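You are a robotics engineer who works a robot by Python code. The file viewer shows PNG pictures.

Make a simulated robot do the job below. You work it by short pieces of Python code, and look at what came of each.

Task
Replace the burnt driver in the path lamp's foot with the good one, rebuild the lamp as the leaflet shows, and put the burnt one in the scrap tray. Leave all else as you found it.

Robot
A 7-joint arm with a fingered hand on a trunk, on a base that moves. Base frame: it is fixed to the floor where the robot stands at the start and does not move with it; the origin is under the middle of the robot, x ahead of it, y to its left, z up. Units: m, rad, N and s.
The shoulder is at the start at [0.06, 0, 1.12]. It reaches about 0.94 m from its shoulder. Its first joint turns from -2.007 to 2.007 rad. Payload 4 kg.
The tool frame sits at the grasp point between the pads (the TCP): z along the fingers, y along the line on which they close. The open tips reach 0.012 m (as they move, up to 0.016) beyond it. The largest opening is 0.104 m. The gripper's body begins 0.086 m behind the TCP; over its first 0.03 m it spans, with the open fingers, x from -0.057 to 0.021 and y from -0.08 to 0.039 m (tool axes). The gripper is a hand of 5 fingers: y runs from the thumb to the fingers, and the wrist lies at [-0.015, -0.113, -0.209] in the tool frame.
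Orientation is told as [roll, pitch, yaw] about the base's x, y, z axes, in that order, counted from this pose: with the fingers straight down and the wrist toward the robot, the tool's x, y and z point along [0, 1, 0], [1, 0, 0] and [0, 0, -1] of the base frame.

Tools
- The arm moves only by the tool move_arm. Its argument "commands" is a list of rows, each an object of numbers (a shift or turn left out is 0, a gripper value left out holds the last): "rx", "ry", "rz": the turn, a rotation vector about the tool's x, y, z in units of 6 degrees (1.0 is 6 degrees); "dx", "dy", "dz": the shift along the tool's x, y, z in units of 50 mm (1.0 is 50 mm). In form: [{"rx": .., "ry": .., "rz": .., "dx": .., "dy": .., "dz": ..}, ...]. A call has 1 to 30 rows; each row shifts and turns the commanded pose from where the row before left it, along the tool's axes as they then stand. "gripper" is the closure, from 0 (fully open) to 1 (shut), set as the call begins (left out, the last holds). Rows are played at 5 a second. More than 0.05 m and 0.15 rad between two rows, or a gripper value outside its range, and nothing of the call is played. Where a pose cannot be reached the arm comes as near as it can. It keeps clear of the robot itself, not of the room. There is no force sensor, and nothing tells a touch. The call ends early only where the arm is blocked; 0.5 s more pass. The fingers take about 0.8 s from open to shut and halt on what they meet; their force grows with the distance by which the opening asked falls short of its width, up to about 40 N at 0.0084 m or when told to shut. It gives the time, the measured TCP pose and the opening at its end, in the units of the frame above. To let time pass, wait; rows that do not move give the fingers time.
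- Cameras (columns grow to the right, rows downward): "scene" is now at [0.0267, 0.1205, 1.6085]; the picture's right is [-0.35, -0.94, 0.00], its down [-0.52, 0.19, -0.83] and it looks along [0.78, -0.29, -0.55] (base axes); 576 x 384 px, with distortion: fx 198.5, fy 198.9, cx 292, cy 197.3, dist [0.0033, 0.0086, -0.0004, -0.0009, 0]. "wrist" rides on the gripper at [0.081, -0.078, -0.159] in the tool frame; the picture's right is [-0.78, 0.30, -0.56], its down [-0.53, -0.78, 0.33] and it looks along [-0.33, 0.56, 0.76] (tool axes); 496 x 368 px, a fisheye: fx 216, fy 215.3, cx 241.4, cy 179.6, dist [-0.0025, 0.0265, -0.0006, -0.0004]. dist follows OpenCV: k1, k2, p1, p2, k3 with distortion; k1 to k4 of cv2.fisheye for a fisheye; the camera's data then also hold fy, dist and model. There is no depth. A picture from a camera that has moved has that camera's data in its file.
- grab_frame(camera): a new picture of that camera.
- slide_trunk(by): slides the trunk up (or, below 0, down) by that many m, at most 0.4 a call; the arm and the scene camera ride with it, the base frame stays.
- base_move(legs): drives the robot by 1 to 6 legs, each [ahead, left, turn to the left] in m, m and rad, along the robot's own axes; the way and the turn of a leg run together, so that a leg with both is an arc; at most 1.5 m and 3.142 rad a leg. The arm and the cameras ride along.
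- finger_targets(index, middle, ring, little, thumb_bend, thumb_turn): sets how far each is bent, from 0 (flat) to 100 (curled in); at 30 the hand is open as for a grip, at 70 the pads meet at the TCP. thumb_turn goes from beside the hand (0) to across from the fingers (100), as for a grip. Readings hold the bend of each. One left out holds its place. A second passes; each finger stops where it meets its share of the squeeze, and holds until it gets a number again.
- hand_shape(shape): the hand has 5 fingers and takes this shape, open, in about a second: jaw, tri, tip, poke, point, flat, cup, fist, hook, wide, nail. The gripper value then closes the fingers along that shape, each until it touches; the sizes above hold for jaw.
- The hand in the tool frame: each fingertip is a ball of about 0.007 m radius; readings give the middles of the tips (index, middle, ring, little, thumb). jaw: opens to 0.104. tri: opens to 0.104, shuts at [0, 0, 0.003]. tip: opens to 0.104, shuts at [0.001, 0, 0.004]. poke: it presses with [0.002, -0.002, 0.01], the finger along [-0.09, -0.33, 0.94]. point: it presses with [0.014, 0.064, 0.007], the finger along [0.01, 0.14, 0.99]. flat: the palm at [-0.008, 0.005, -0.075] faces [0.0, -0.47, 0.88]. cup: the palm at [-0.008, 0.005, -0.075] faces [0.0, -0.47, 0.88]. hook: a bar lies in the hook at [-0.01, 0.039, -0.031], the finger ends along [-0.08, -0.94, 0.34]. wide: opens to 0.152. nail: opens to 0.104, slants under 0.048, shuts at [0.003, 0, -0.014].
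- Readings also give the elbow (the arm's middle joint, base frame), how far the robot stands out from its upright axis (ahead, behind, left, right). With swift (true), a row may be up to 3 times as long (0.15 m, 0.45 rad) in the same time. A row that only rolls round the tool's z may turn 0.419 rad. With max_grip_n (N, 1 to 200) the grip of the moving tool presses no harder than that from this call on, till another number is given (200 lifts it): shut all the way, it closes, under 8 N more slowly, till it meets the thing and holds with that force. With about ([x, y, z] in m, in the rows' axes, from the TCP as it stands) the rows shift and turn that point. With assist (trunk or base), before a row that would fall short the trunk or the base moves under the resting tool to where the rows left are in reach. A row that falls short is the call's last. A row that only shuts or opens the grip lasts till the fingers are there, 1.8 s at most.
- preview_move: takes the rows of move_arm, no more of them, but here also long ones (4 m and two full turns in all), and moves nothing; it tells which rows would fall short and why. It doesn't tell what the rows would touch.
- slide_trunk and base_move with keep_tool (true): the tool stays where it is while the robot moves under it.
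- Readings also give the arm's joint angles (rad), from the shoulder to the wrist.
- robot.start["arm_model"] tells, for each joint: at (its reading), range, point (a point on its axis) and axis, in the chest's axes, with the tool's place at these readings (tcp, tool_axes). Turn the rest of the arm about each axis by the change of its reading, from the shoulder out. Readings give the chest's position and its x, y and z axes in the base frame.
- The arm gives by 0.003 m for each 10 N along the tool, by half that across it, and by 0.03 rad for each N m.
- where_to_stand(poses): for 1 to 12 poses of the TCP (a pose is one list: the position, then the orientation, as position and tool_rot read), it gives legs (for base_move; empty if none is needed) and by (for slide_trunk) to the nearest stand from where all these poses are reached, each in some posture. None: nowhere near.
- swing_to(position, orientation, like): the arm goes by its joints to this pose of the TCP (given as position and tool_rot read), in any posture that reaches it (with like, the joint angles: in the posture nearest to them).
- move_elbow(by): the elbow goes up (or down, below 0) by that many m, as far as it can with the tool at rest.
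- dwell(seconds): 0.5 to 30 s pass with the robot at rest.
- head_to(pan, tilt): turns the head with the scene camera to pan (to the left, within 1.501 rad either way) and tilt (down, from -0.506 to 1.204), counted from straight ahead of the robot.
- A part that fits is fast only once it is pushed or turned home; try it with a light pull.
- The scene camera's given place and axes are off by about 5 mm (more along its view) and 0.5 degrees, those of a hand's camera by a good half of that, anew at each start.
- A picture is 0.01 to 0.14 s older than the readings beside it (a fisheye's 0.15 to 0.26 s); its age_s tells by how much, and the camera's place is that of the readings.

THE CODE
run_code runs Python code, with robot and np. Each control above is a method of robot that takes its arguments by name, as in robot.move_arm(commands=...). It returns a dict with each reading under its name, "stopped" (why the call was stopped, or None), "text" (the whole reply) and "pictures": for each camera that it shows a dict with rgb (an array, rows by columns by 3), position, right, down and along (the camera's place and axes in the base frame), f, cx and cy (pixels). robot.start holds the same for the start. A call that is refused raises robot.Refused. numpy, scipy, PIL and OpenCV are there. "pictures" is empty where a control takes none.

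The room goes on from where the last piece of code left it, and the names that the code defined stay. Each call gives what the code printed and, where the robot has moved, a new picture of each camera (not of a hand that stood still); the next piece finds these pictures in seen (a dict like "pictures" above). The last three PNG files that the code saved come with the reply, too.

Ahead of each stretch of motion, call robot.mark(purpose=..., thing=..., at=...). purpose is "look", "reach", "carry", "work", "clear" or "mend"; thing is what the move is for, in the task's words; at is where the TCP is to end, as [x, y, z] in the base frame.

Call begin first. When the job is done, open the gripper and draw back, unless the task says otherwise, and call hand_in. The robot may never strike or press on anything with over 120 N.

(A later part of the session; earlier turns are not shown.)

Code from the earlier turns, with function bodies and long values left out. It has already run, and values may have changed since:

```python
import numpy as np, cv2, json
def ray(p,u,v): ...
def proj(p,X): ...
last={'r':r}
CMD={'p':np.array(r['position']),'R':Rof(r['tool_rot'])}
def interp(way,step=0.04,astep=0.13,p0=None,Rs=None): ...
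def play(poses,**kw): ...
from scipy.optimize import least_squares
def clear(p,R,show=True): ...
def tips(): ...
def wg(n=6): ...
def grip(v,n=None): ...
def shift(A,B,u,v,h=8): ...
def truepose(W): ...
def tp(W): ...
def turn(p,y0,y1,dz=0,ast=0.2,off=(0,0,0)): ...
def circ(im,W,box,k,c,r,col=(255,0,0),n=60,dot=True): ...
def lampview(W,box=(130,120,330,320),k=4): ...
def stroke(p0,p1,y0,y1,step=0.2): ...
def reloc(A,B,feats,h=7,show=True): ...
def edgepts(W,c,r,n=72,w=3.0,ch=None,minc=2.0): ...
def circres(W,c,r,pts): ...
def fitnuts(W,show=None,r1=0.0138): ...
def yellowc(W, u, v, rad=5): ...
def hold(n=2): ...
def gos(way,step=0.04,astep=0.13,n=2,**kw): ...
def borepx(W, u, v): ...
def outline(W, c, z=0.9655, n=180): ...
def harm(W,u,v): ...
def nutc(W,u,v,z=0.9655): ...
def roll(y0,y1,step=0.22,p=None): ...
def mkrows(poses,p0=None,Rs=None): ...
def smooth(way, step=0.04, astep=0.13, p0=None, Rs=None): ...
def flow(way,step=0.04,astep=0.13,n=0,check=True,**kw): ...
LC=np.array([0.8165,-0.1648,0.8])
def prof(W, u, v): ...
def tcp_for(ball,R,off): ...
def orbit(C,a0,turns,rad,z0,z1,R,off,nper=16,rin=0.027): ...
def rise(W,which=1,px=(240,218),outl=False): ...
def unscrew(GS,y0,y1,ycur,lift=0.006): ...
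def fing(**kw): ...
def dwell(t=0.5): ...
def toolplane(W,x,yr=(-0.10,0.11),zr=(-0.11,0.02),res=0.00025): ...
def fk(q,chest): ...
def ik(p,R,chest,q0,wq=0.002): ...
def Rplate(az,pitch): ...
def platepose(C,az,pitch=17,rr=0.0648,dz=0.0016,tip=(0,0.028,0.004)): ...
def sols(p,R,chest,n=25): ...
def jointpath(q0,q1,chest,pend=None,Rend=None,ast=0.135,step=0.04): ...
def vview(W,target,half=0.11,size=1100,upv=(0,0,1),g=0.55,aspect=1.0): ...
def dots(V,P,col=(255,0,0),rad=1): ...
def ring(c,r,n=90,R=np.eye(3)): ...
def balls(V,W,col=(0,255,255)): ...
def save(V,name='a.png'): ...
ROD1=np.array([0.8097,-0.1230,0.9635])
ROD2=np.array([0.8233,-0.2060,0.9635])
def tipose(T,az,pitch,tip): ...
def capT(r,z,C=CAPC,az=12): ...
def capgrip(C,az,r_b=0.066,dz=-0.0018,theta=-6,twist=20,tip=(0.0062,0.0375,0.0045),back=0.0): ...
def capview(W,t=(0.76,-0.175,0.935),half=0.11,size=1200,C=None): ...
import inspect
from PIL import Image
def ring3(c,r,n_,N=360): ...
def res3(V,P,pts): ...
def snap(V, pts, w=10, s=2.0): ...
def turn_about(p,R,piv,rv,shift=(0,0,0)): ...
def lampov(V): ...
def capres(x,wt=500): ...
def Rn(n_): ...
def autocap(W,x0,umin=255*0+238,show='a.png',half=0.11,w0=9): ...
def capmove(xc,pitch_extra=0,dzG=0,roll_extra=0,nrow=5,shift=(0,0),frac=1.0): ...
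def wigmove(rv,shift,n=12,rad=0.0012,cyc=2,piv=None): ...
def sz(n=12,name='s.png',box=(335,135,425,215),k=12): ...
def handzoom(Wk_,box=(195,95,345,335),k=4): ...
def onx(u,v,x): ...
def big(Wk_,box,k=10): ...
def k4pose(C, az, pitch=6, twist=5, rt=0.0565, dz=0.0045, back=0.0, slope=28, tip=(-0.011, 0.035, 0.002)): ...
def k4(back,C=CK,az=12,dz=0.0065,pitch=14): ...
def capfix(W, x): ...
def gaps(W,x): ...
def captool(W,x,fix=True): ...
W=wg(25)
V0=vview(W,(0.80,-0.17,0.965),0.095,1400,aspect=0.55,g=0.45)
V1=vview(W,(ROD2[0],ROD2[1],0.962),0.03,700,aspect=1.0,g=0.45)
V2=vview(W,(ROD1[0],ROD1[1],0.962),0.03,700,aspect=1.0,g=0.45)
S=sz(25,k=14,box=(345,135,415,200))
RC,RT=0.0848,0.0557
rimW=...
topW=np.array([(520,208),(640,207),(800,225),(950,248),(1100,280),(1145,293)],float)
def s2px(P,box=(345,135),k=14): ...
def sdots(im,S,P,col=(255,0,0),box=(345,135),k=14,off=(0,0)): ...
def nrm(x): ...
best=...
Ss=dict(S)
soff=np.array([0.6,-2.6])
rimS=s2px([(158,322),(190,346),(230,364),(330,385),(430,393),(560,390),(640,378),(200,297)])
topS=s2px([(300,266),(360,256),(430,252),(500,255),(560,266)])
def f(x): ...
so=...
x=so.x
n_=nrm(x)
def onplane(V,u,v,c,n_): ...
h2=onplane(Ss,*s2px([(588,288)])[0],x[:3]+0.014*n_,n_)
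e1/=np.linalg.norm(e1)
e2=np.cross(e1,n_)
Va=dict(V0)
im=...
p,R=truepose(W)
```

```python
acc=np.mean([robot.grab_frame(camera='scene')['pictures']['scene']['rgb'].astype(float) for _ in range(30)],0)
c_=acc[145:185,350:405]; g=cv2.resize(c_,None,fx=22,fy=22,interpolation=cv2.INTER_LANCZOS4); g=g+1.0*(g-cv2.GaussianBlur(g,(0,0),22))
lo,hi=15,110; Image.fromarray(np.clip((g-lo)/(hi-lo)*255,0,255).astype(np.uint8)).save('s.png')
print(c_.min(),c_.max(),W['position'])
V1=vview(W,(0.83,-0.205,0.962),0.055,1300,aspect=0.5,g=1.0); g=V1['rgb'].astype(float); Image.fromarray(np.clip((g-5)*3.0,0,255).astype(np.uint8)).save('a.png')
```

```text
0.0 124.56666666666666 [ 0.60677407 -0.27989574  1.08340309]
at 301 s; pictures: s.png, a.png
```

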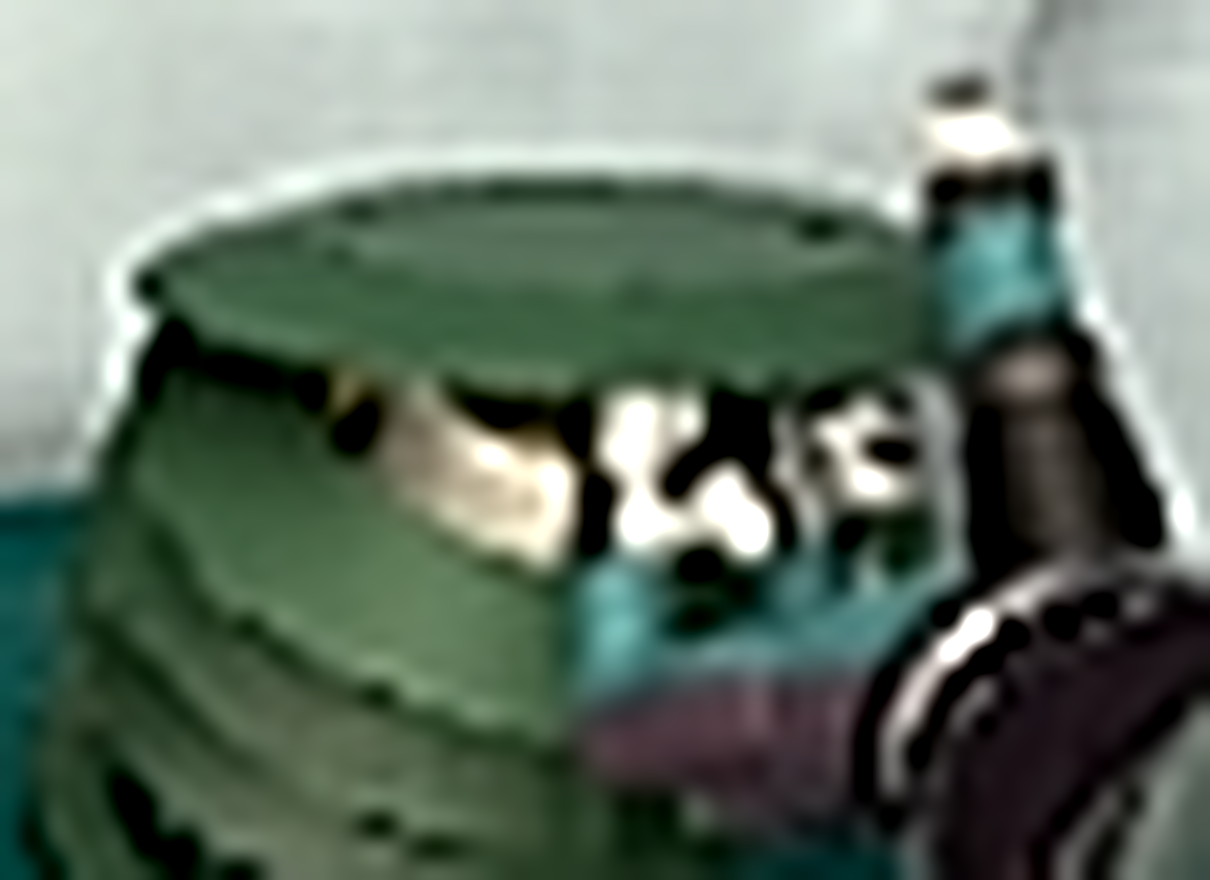

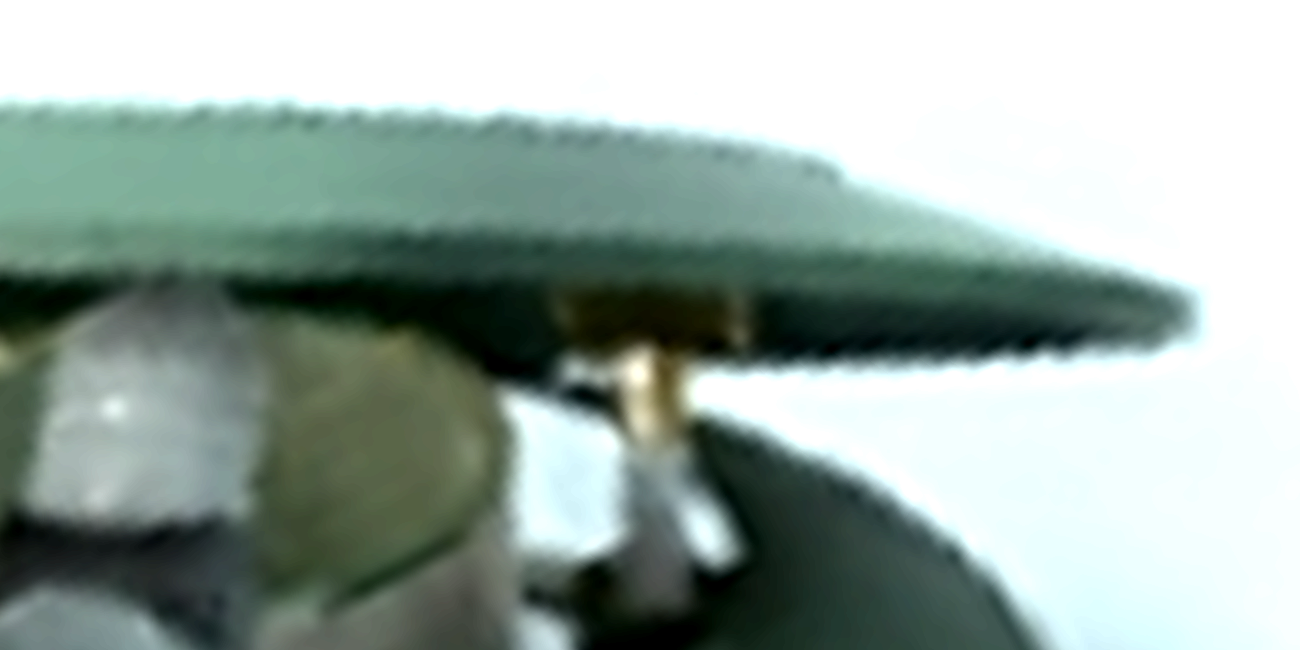

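```python
bx=(350,145)
rimS=s2px([(165,305),(220,335),(330,365),(450,387),(560,398),(780,388),(900,365)],bx,22); topS=s2px([(400,190),(560,178),(720,185),(850,215),(400,262),(520,288),(650,295),(800,280)],bx,22); endS=s2px([(138,282)],bx,22)
near=np.array([(530,305),(660,316),(830,331),(1000,351),(1150,371),(1300,392)],float); far=np.array([(1300,413),(1200,411),(1110,402)],float)
def half(V,P,sel):
    o=V['position']; d=np.linalg.norm(P-o,axis=1); uv=proj(V,P); i0,i1=uv[:,0].argmin(),uv[:,0].argmax(); N=len(P)
    a=np.arange(i0,i0+(i1-i0)%N+1)%N; b=np.arange(i0,i0-(i0-i1)%N-1,-1)%N
    if (d[a].mean()<d[b].mean())!=(sel=='near'): a=b
    return uv[a]
def f(x):
    n_=nrm(x); A=ring3(x[:3],RC,n_,720); B_=ring3(x[:3]+0.014*n_,RT,n_,720); Sq=dict(S); Sq['cx']=S['cx']+x[5]; Sq['cy']=S['cy']+x[6]
    a,b,c=half(V0,A,'near'),half(V0,A,'far'),half(V0,B_,'near')
    return np.r_[(np.interp(near[:,0],a[:,0],a[:,1])-near[:,1])/3,(np.interp(far[:,0],b[:,0],b[:,1])-far[:,1])/3,(np.interp(topW[:5,0],c[:,0],c[:,1])-topW[:5,1])/6,(proj(V0,A)[:,0].max()-1363)/3,(proj(V0,B_)[:,0].max()-1150)/6,res3(Sq,A,rimS)*3,res3(Sq,B_,topS)*3,(proj(Sq,A)[:,0].min()-endS[0,0])*3,(x[5]-0.3)*3,(x[6]+2.5)*3]
so=least_squares(f,[0.828,-0.165,0.962,0.5,0.1,0.3,-2.5],x_scale=[.001,.001,.001,.01,.01,.3,.3]); x=so.x; xt=x.copy(); n_=nrm(x)
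print(x.round(4),'tilt',np.degrees(np.arccos(n_[2])).round(1),np.degrees(np.arctan2(n_[1],n_[0])).round(1),so.fun.round(1))
Ss=dict(S); Ss['cx']=S['cx']+x[5]; Ss['cy']=S['cy']+x[6]
for px in ((820,230),(350,210)): print('hole',(onplane(Ss,*s2px([px],bx,22)[0],x[:3]+0.014*n_,n_)).round(4))
e1=np.cross(n_,[1,0,0.]); e1/=np.linalg.norm(e1); e2=np.cross(e1,n_)
for psi in (-15,-10,-5,0,5,10):
    d=e1*np.cos(np.radians(psi))-e2*np.sin(np.radians(psi)); b=[x[:3]+sg*0.042*d-0.0015*n_ for sg in (1,-1)]
    print(psi,proj(V0,b).round(0).tolist(),np.round(b,4).tolist())
Va=dict(V0); Va['rgb']=V0['rgb'].copy(); dots(Va,ring3(x[:3],RC,n_,180)); dots(Va,ring3(x[:3]+0.014*n_,RT,n_,120)); balls(Va,W); dots(Va,ring([LC[0],LC[1],0.943],0.049),(255,0,255)); dots(Va,ring([LC[0]+0.001,LC[1]-0.002,0.951],0.027),(0,255,0)); save(Va,'a.png')
im=np.clip((g-0)*1,0,255) if False else cv2.resize((255*(acc[145:185,350:405]/255.)**0.6).astype(np.uint8),None,fx=22,fy=22,interpolation=cv2.INTER_CUBIC)
for P_,col in ((ring([LC[0],LC[1],0.9185],0.08),(255,255,0)),(ring([LC[0],LC[1],0.943],0.049),(255,0,255)),(ring3(x[:3],RC,n_,90),(255,0,0)),(ring3(x[:3]+0.014*n_,RT,n_,60),(255,0,0))): sdots(im,Ss,P_,col,bx,22)
Image.fromarray(im).save('s.png')
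A=ring3(x[:3],RC,n_,360); rr=np.hypot(A[:,0]-LC[0],A[:,1]-LC[1]); gap=A[:,2]-(0.9195+(0.08-rr)*0.76); i=gap.argmin(); print('rim over louvre min gap',gap[i].round(4),A[i].round(4),rr[i].round(4))
p,R=truepose(W)
for nm,f_ in (('knuckle',(-0.011,0.0215,-0.029)),('mid dip',(-0.011,-0.003,-0.024)),('index',last['r']['fingertips'][0]),('ring',last['r']['fingertips'][2])):
    X=p+R@np.array(f_); d=X-x[:3]; hz=d@n_; print(nm,X.round(4),'r',np.linalg.norm(d-hz*n_).round(4),'h',hz.round(4))
```

```text
[ 0.837  -0.1644  0.9515  0.5472  0.1619  0.8045 -2.2046] tilt 29.7 16.5 [-1.7 -1.2 -0.1  0.1  0.1  1.2  1.2  0.   0.7  0.3  1.2  0.5 -0.1 -0.8
 -0.6  2.1  2.   2.   1.9  1.3  0.9  1.6  2.4  3.4  3.4  3.   2.6  1.3
 -0.1 -0.7 -0.8 -0.2  1.5  0.9]
hole [ 0.8327 -0.2032  0.9763]
hole [ 0.8523 -0.1206  0.9523]
-15 [[606.0, 351.0], [1005.0, 383.0]] [[0.8459, -0.1254, 0.9387], [0.8268, -0.2038, 0.9618]]
-10 [[591.0, 349.0], [1020.0, 385.0]] [[0.8427, -0.1243, 0.9402], [0.8299, -0.2049, 0.9603]]
-5 [[577.0, 346.0], [1032.0, 387.0]] [[0.8395, -0.1236, 0.9418], [0.8331, -0.2056, 0.9586]]
0 [[564.0, 344.0], [1042.0, 389.0]] [[0.8363, -0.1231, 0.9435], [0.8363, -0.2061, 0.957]]
5 [[552.0, 342.0], [1049.0, 391.0]] [[0.8331, -0.123, 0.9453], [0.8395, -0.2062, 0.9552]]
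10 [[542.0, 341.0], [1054.0, 392.0]] [[0.8299, -0.1232, 0.9471], [0.8427, -0.206, 0.9534]]
rim over louvre min gap 0.0002 [ 0.9055 -0.1371  0.9096] 0.0932
knuckle [ 0.7364 -0.1787  0.9952] r 0.11 h -0.0119
mid dip [ 0.739  -0.1781  1.02  ] r 0.1199 h 0.011
index [ 0.7687 -0.1918  0.9826] r 0.0794 h -0.0093
ring [ 0.7655 -0.159   0.9829] r 0.0781 h -0.006
at 301 s; pictures: a.png, s.png
```

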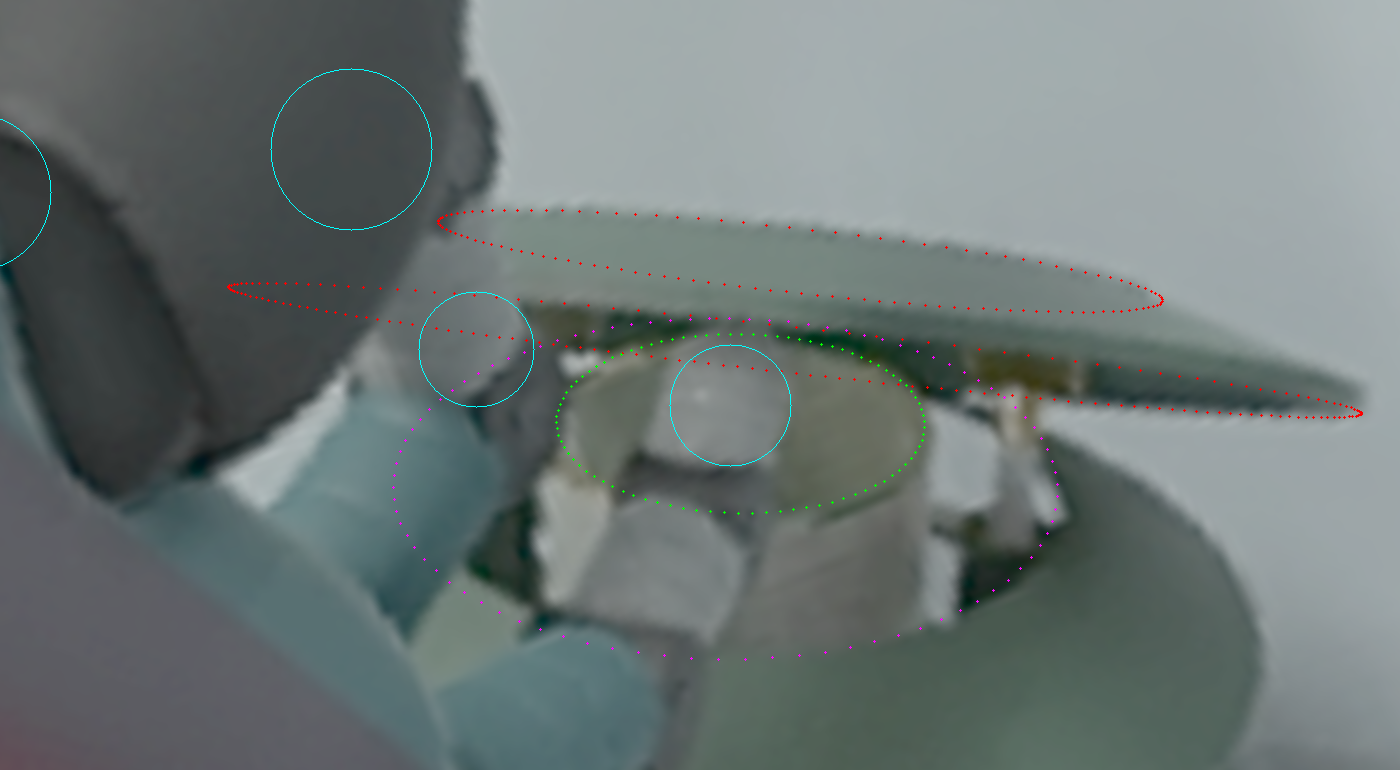

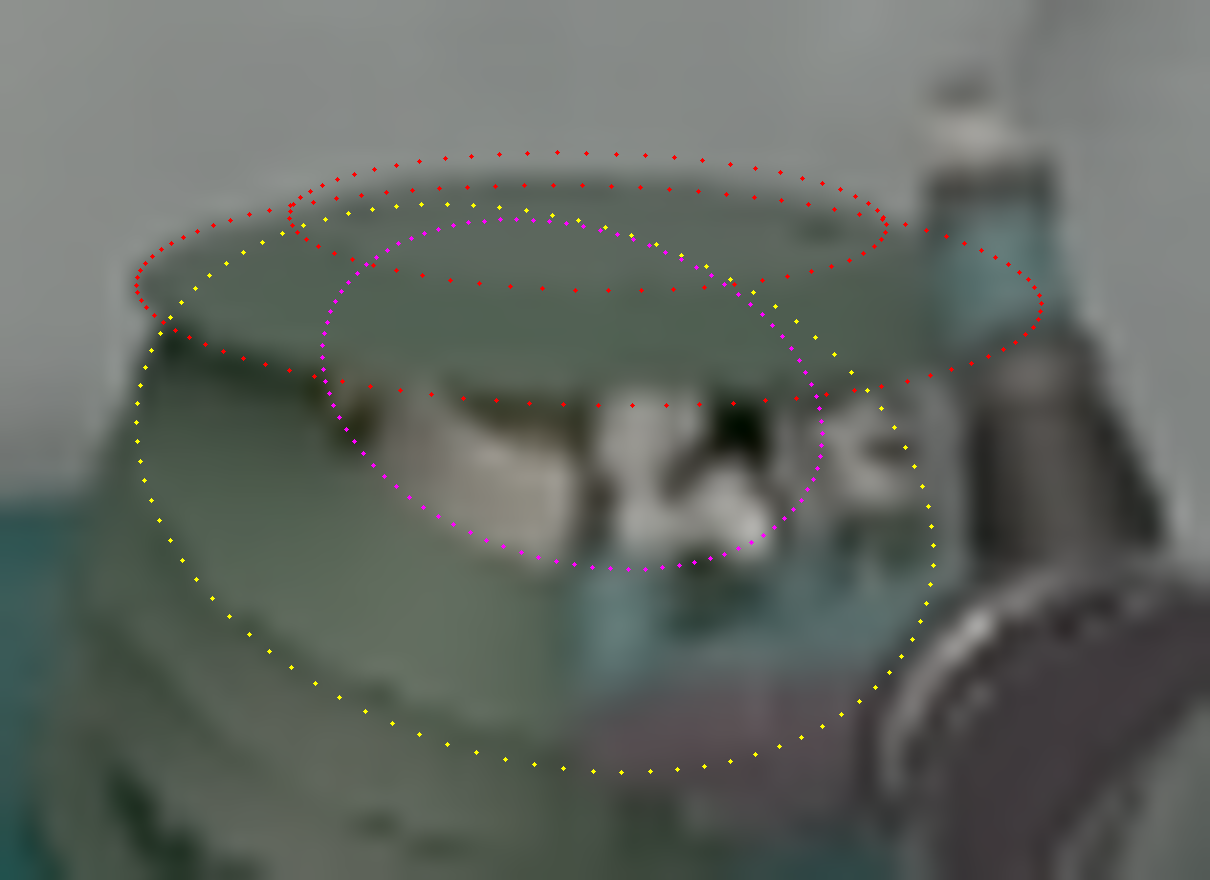

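```python
KN=np.array([-0.011,0.0234,-0.031])
def k4rel(c,n_,az,rk=0.078,hk=0.018,pitch=3,twist=7,back=0.0,slope=24):
    Q=Rn(n_); a=np.radians(az); h=np.array([np.cos(a),np.sin(a),0]); s_=np.radians(slope)
    R=Q@Rplate(az-twist,pitch); K=np.array(c)+Q@(-h*rk+[0,0,hk]-back*(h*np.cos(s_)+np.array([0,0,np.sin(s_)])))
    return K-R@KN,R
pf,Rf=k4rel(xt[:3],nrm(xt),12)
tipm=np.array([-0.0115,0.037,0.0005]); T0_=CMD['p']+CMD['R']@tipm
T1=T0_+np.array([-0.003,0,-0.001]); print(T0_,T1,pf+Rf@tipm,pf+Rf@KN)
ps=interp([(T1-Rf@tipm,Rf)],0.02,0.07); N=len(ps)
ps=[(T0_+(T1-T0_)*min(1,2*(i+1)/N)-R@tipm,R) for i,(p,R) in enumerate(ps)]
t=robot.preview_move(commands=mkrows(ps))['text']; print(t); print(min(clear(p,R,False) for p,R in ps))
qq=np.array(last['r']['joint angles'])
for p,R in ps[1::2]:
    qq,e=ik(p,R,last['r']['chest position'],qq); print(qq.round(2),fk(qq,last['r']['chest position'])[2][[3,5]].round(3).tolist())
```

```text
[ 0.76482813 -0.17421463  0.98152439] [ 0.76182813 -0.17421463  0.98052439] [ 0.80144543 -0.17472223  0.9796857 ] [ 0.77910125 -0.17516668  1.00572413]
every row is in reach
fingertips at the last pose, as now bent (base frame): [[0.766, -0.189, 0.984], [0.739, -0.169, 1.05], [0.763, -0.156, 0.984], [0.726, -0.148, 1.05], [0.799, -0.174, 1.05]]
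0.07147702137135503
[ 0.19  0.56 -0.16  1.93  2.08  0.4   0.8 ] [[0.366, -0.094, 1.418], [0.561, -0.184, 1.141]]
[ 0.06  0.55 -0.29  1.86  1.55  0.34  1.37] [[0.366, -0.069, 1.419], [0.583, -0.177, 1.166]]
[-0.18  0.61 -0.57  1.76  1.15  0.47  1.85] [[0.38, -0.023, 1.408], [0.609, -0.17, 1.189]]
[-0.31  0.69 -0.74  1.65  0.93  0.63  2.11] [[0.395, 0.008, 1.392], [0.638, -0.162, 1.207]]
at 301 s; pictures: scene, wrist
```

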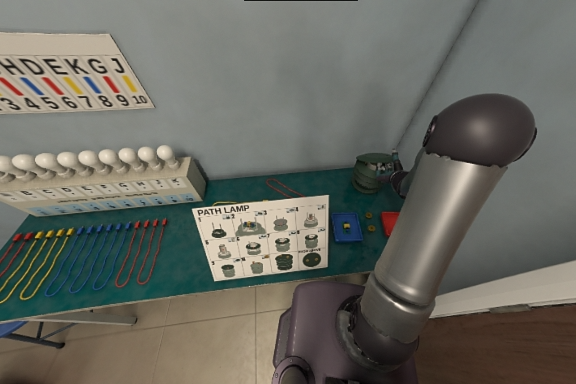

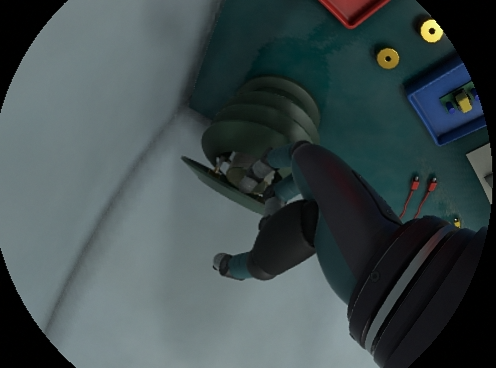

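```python
robot.mark(purpose='mend',thing='lamp cap',at=ps[-1][0].tolist())
play(ps+[ps[-1]]*4)
W=wg(2); W=wg(10); tp(W); tips(); Wk5=W
V=vview(W,(0.81,-0.17,0.965),0.12,1300,aspect=0.8); n_=nrm(xt); dots(V,ring3(xt[:3],RC,n_,120)); dots(V,ring3(xt[:3]+0.014*n_,RT,n_,90)); balls(V,W); save(V,'a.png'); S=sz(k=10)
```

```text
t 303.7 pos [0.7804, -0.179, 1.0146] rpy [  12.5   63.1 -162.5] open 0.0597 stopped None
   q [-0.166, 0.616, -0.525, 1.649, 0.707, 0.557, 2.267] elbow [0.38, -0.0272, 1.4056] bend [51.0, 96.0, 53.0, 96.0, 43.0, 100.0]
   err mm [ 1.9  1.5 -0.3] deg [ 0.03  0.15 -0.16]
true [ 0.7814 -0.1809  1.0162] [  12.57   63.3  -162.55] minus cmd [ 2.8 -0.4  1.3]
tips [[0.005, 0.0335, 0.0011], [-0.0121, -0.0159, -0.0508], [-0.0274, 0.0305, 0.0008], [-0.0339, -0.0127, -0.0604], [-0.0006, -0.0411, 0.003]] open 0.0597
at 304 s; pictures: scene, wrist, a.png, s.png
```

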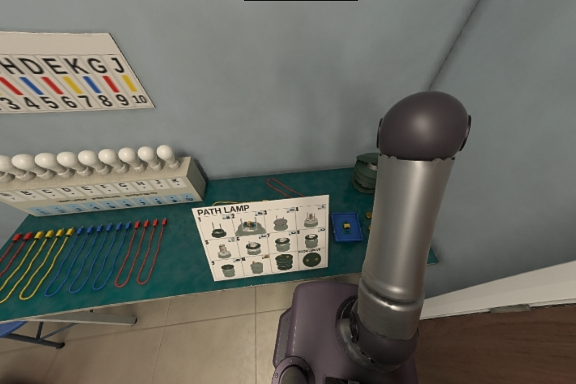

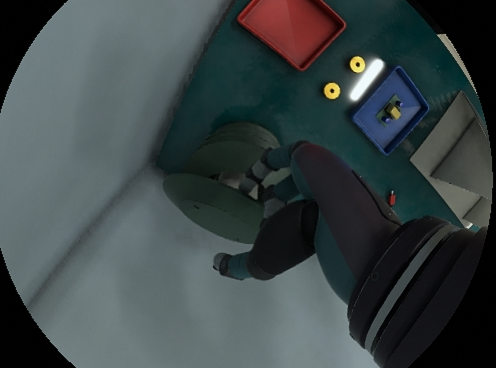

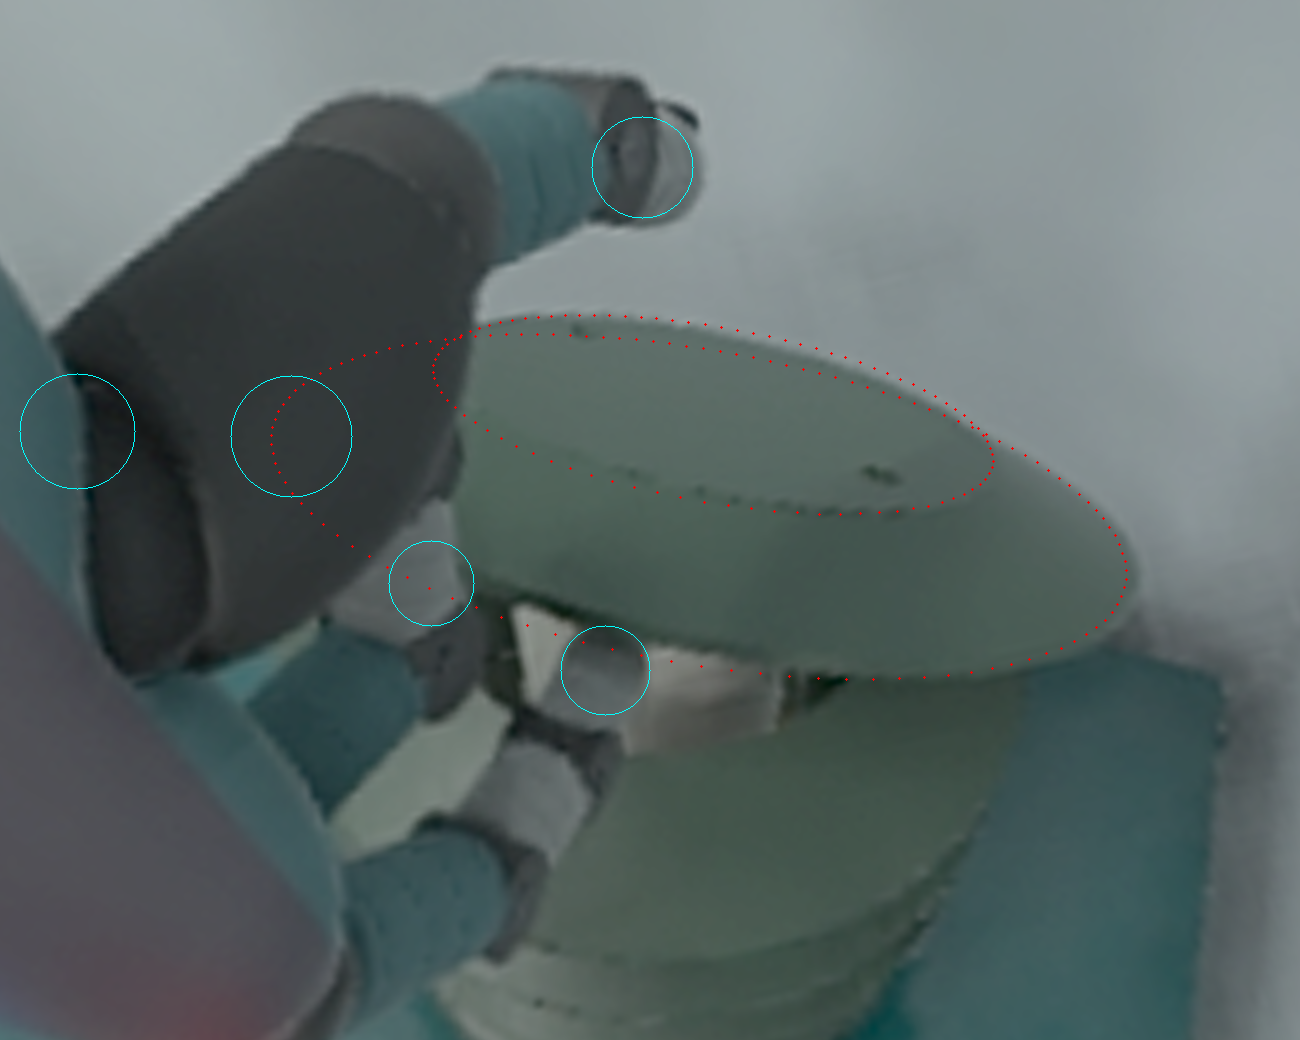

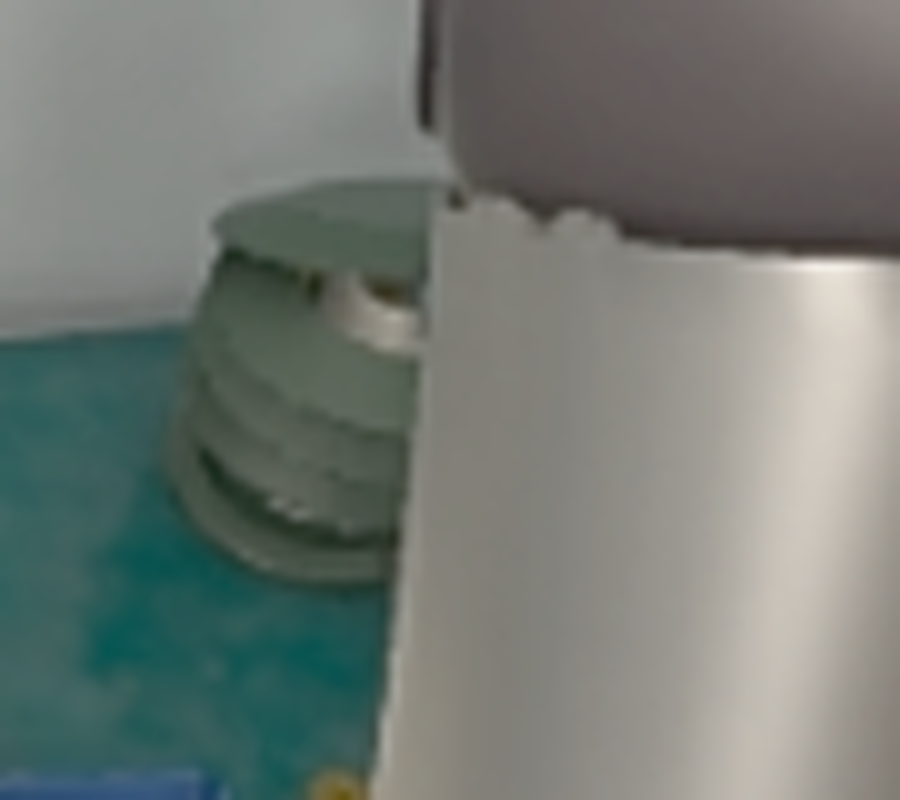

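```python
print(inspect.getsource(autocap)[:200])
xk5=autocap(W,[0.838,-0.167,0.951,0.55,0.13],umin=258,half=0.125,w0=14)
o=np.array(W['position']); c5=o+(xk5[:3]-o)*0.987; n5=nrm(xk5); print('centre',c5.round(4),n5.round(3))
Vh=vview(W,(0.81,-0.17,0.965),0.12,1300,aspect=0.8)
H1,H2=[onplane(Vh,*px,c5+0.0135*n5,n5) for px in ((585,331),(881,475))]; print('holes',H1.round(4),H2.round(4),np.linalg.norm(H1-H2).round(4),((H1+H2)/2-c5-0.0135*n5).round(4))
d=Rn(n5).T@(H1-H2); print('yaw of hole line in the levelled cap',np.degrees(np.arctan2(d[1],d[0]))-90)
print('bush bottoms',(H1-0.0155*n5).round(4),(H2-0.0155*n5).round(4))
p,R=truepose(W)
def rel(c,n_,W):
    p,R=truepose(W)
    for nm,f_ in (('knuckle',KN),('index',last['r']['fingertips'][0]),('ring',last['r']['fingertips'][2]),('thumb',last['r']['fingertips'][4])):
        X=p+R@np.array(f_); d=X-c; hz=d@n_; print(nm,X.round(4),'r',np.linalg.norm(d-hz*n_).round(4),'h',hz.round(4))
    print('cap normal in tool',(R.T@n_).round(3),'centre',(R.T@(c-p)).round(4))
rel(c5,n5,W)
Image.fromarray(big(W,(220,130,320,230),10)).save('b.png')
```

```text
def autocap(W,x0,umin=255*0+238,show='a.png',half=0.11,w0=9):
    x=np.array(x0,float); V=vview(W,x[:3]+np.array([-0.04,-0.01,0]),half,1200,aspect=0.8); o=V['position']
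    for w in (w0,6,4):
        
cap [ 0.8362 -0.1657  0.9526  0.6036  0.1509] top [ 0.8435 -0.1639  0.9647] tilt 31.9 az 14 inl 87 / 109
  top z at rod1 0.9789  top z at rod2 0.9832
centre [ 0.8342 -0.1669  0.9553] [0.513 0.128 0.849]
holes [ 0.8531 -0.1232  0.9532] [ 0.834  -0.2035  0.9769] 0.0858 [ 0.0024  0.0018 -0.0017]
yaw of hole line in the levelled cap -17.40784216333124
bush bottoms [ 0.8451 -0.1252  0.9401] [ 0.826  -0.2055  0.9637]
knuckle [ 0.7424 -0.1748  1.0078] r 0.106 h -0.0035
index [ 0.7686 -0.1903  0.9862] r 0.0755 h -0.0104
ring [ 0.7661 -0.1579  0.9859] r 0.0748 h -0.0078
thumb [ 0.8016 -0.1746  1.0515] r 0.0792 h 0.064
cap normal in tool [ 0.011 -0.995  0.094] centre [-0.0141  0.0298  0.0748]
at 304 s; pictures: a.png, b.png
```

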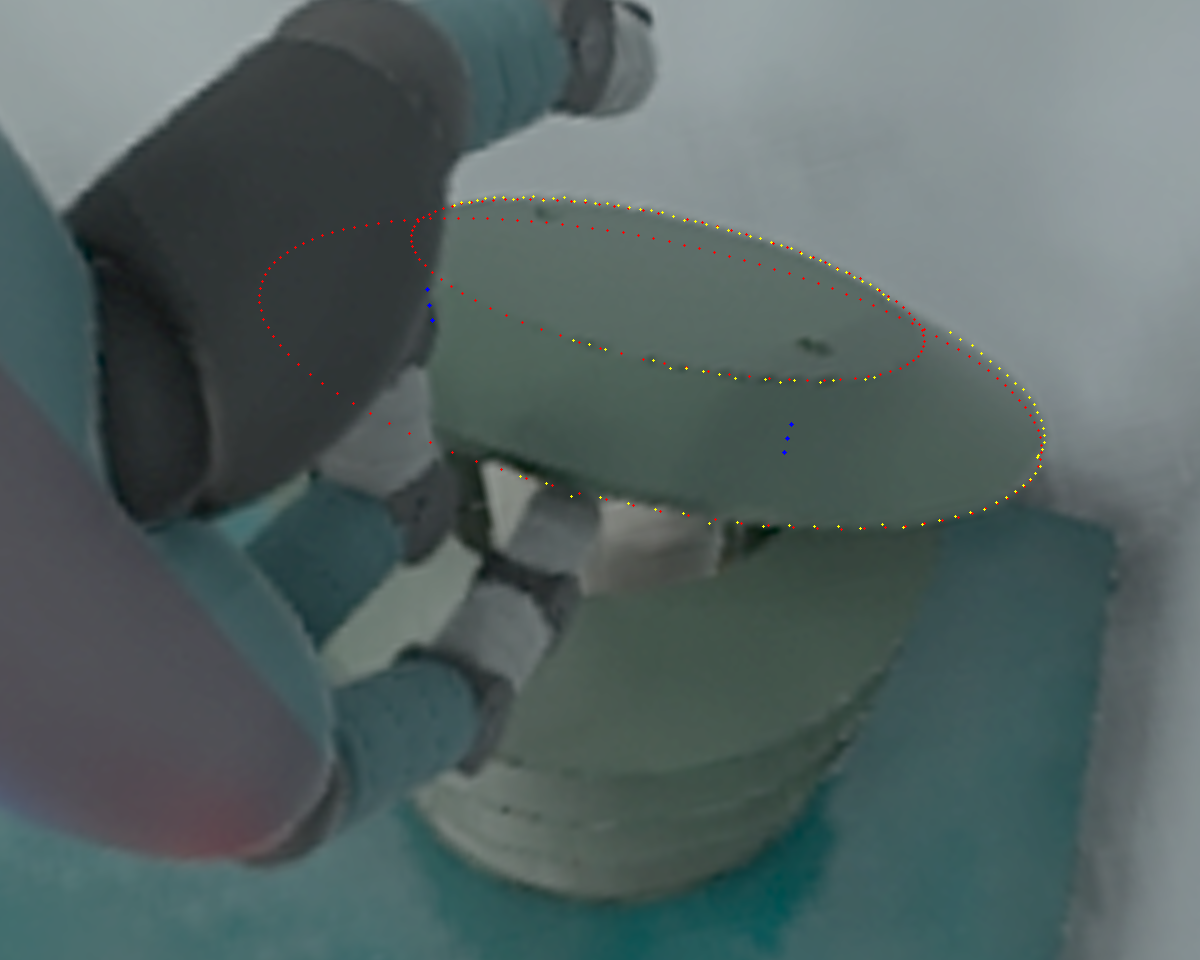

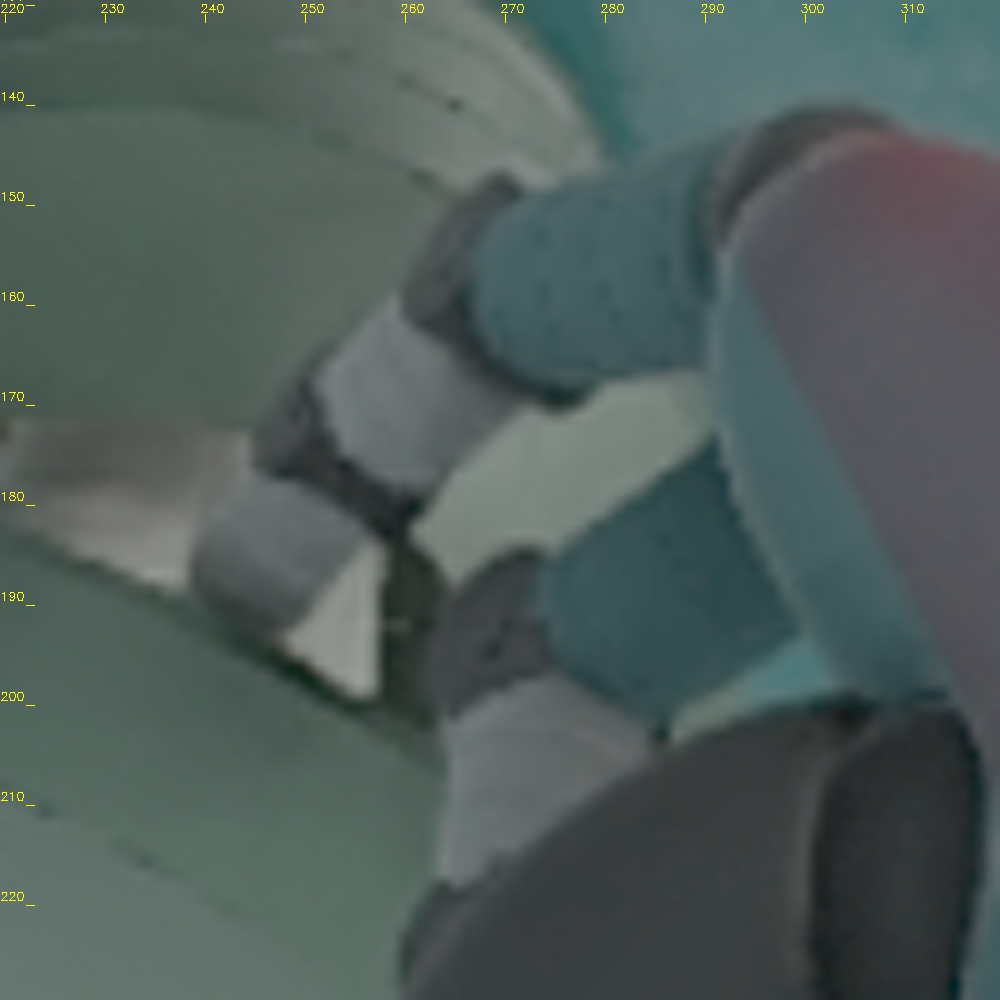

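```python
pa,Ra=k4rel(c5,n5,8,rk=0.076,hk=0.0195,pitch=4,back=0.024)
pf,Rf=k4rel(c5,n5,8,rk=0.076,hk=0.0195,pitch=4)
armoff=np.array([0.002,-0.0005,0.001]); pa=pa-armoff; pf=pf-armoff
robot.mark(purpose='mend',thing='lamp cap',at=pf.tolist())
fing(index=42,ring=42,middle=91)
gos([(pa,Ra,0.006)],astep=0.04,n=4)
W=wg(2); W=wg(10); tp(W); tips(); Wk6=W
xk6=autocap(W,xk5,umin=258,half=0.125); o=np.array(W['position']); c6=o+(xk6[:3]-o)*0.987; n6=nrm(xk6); print(c6.round(4)); rel(c6,n6,W)
Image.fromarray(big(W,(220,130,320,230),10)).save('b.png')
```

```text
bend [42.0, 91.0, 42.0, 96.0, 44.0, 100.0] open 0.0697 
  tips [[0.0058, 0.0445, 0.0039], [-0.0103, -0.014, -0.0405], [-0.0277, 0.0433, -0.0002], [-0.0339, -0.0127, -0.0604], [-0.0006, -0.0411, 0.003]] 
  span [0.0858 0.0522 0.0887 0.077 ]
t 306.0 pos [0.7942, -0.1814, 1.022] rpy [  14.4   62.1 -164.3] open 0.0696 stopped None
   q [-0.236, 0.66, -0.606, 1.578, 0.653, 0.602, 2.412] elbow [0.3913, -0.0108, 1.3967] bend [42.0, 91.0, 42.0, 96.0, 44.0, 100.0]
   err mm [1.  2.  0.1] deg [ 0.13 -0.02  0.01]
true [ 0.7953 -0.1835  1.0225] [  14.5    61.99 -164.31] minus cmd [ 2.1 -0.1  0.6]
tips [[0.0058, 0.0445, 0.0039], [-0.0103, -0.014, -0.0405], [-0.0277, 0.0433, -0.0002], [-0.0339, -0.0127, -0.0604], [-0.0006, -0.0411, 0.003]] open 0.0696
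cap [ 0.8364 -0.1667  0.9497  0.6017  0.154 ] top [ 0.8437 -0.1648  0.9617] tilt 31.8 az 14 inl 70 / 100
  top z at rod1 0.9757  top z at rod2 0.9803
[ 0.8345 -0.1678  0.9526]
knuckle [ 0.7565 -0.1753  1.0146] r 0.0993 h 0.0119
index [ 0.7789 -0.195   0.9821] r 0.0683 h -0.0069
ring [ 0.7742 -0.1615  0.9811] r 0.0668 h -0.0058
thumb [ 0.8165 -0.1777  1.0573] r 0.0724 h 0.0785
cap normal in tool [-0.005 -0.998  0.068] centre [-0.0219  0.042   0.0666]
at 306 s; pictures: scene, wrist, a.png, b.png
```

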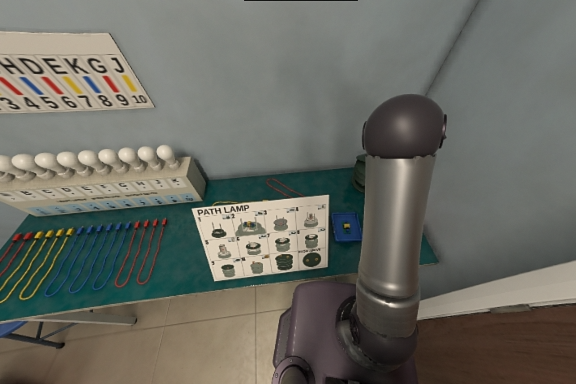

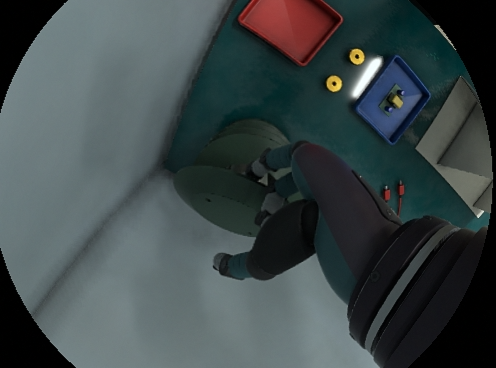

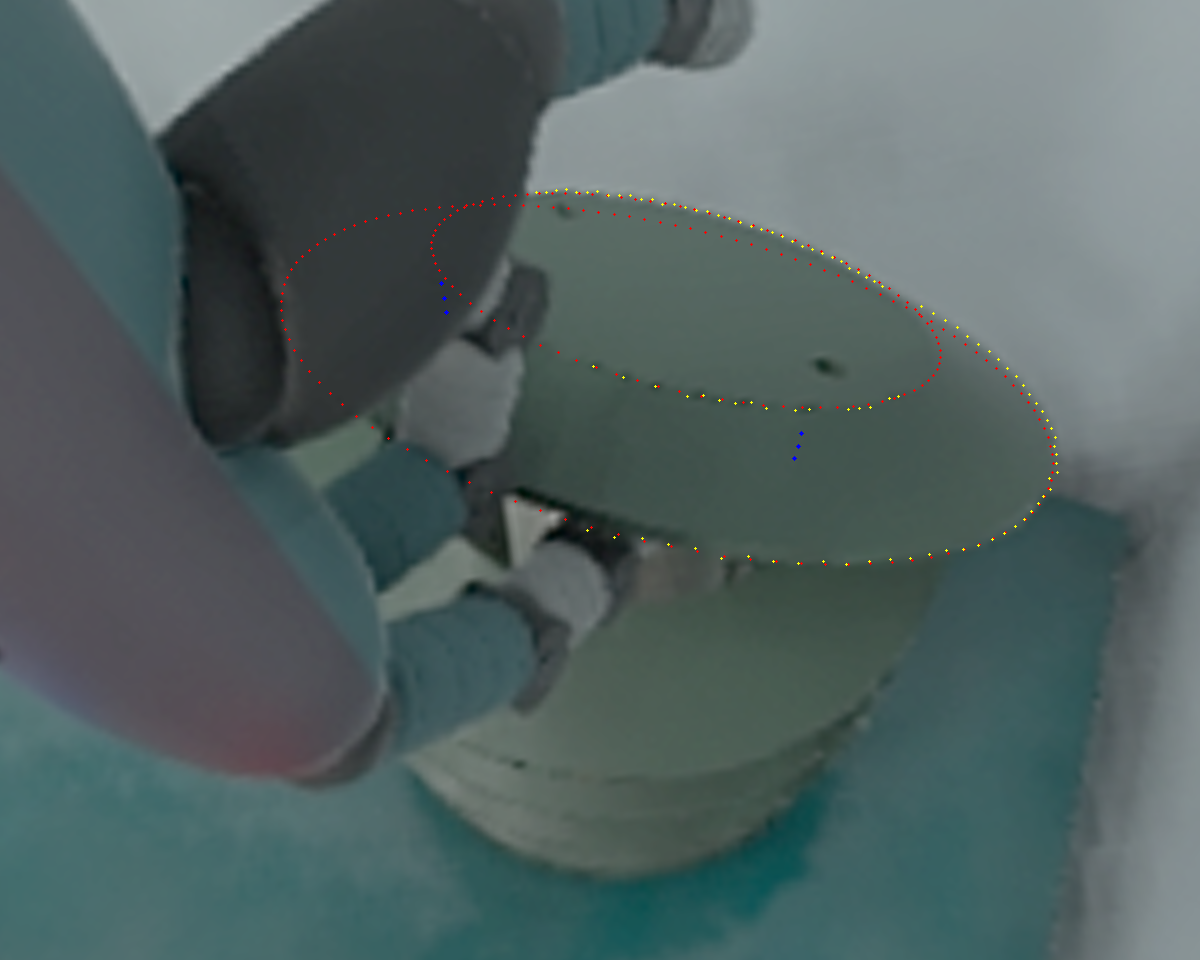

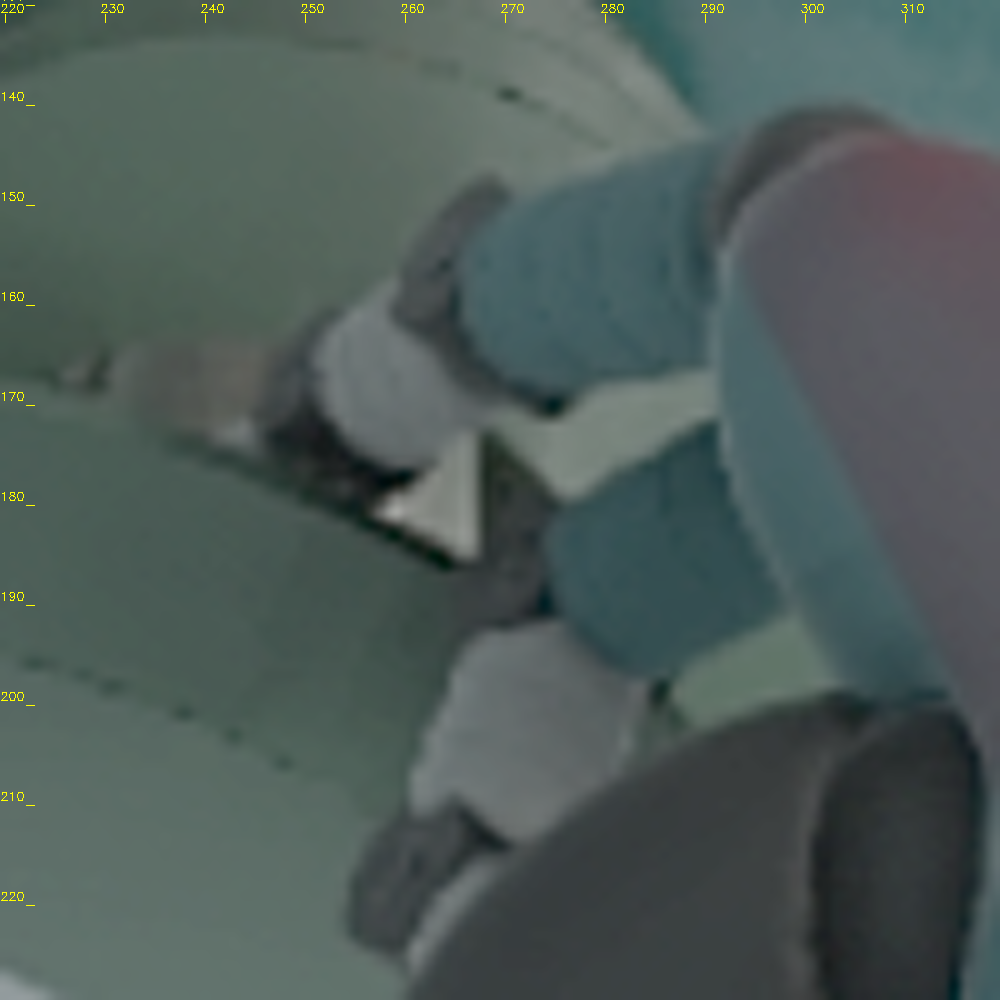

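```python
q=pf-0.0018*n6
robot.mark(purpose='mend',thing='lamp cap',at=q.tolist())
gos([(q,Rf,0.004)],n=4)
W=wg(2); W=wg(10); tp(W); tips(); Wk7=W
xk7=autocap(W,xk6,umin=258,half=0.125); o=np.array(W['position']); c7=o+(xk7[:3]-o)*0.987; n7=nrm(xk7); print(c7.round(4)); rel(c7,n7,W)
Image.fromarray(big(W,(220,130,320,230),10)).save('b.png')
```

```text
t 308.6 pos [0.8163, -0.1803, 1.0169] rpy [  14.2   61.8 -164.6] open 0.0697 stopped None
   q [-0.223, 0.721, -0.6, 1.496, 0.661, 0.628, 2.44] elbow [0.4095, -0.0076, 1.3825] bend [43.0, 90.0, 42.0, 96.0, 44.0, 100.0]
   err mm [ 0.5 -0.2 -0.3] deg [ 0.16  0.28 -0.08]
true [ 0.8176 -0.1804  1.0188] [  14.16   62.11 -164.62] minus cmd [ 1.8 -0.3  1.6]
tips [[0.0074, 0.0434, 0.0028], [-0.0093, -0.0131, -0.04], [-0.0277, 0.0433, -0.0002], [-0.0339, -0.0127, -0.0604], [-0.0006, -0.0411, 0.003]] open 0.0697
cap [ 0.8443 -0.1649  0.9409  0.5345  0.0895] top [ 0.8509 -0.1637  0.9534] tilt 28.5 az 10 inl 56 / 81
  top z at rod1 0.9718  top z at rod2 0.9719
[ 0.8426 -0.166   0.9439]
knuckle [ 0.7789 -0.1722  1.0109] r 0.0882 h 0.0285
index [ 0.8008 -0.1932  0.98  ] r 0.0607 h 0.01
ring [ 0.7965 -0.1583  0.9774] r 0.0569 h 0.0084
thumb [ 0.8387 -0.1748  1.0536] r 0.0575 h 0.094
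cap normal in tool [ 0.045 -0.999  0.019] centre [-0.0217  0.0531  0.0561]
at 309 s; pictures: scene, wrist, a.png, b.png
```

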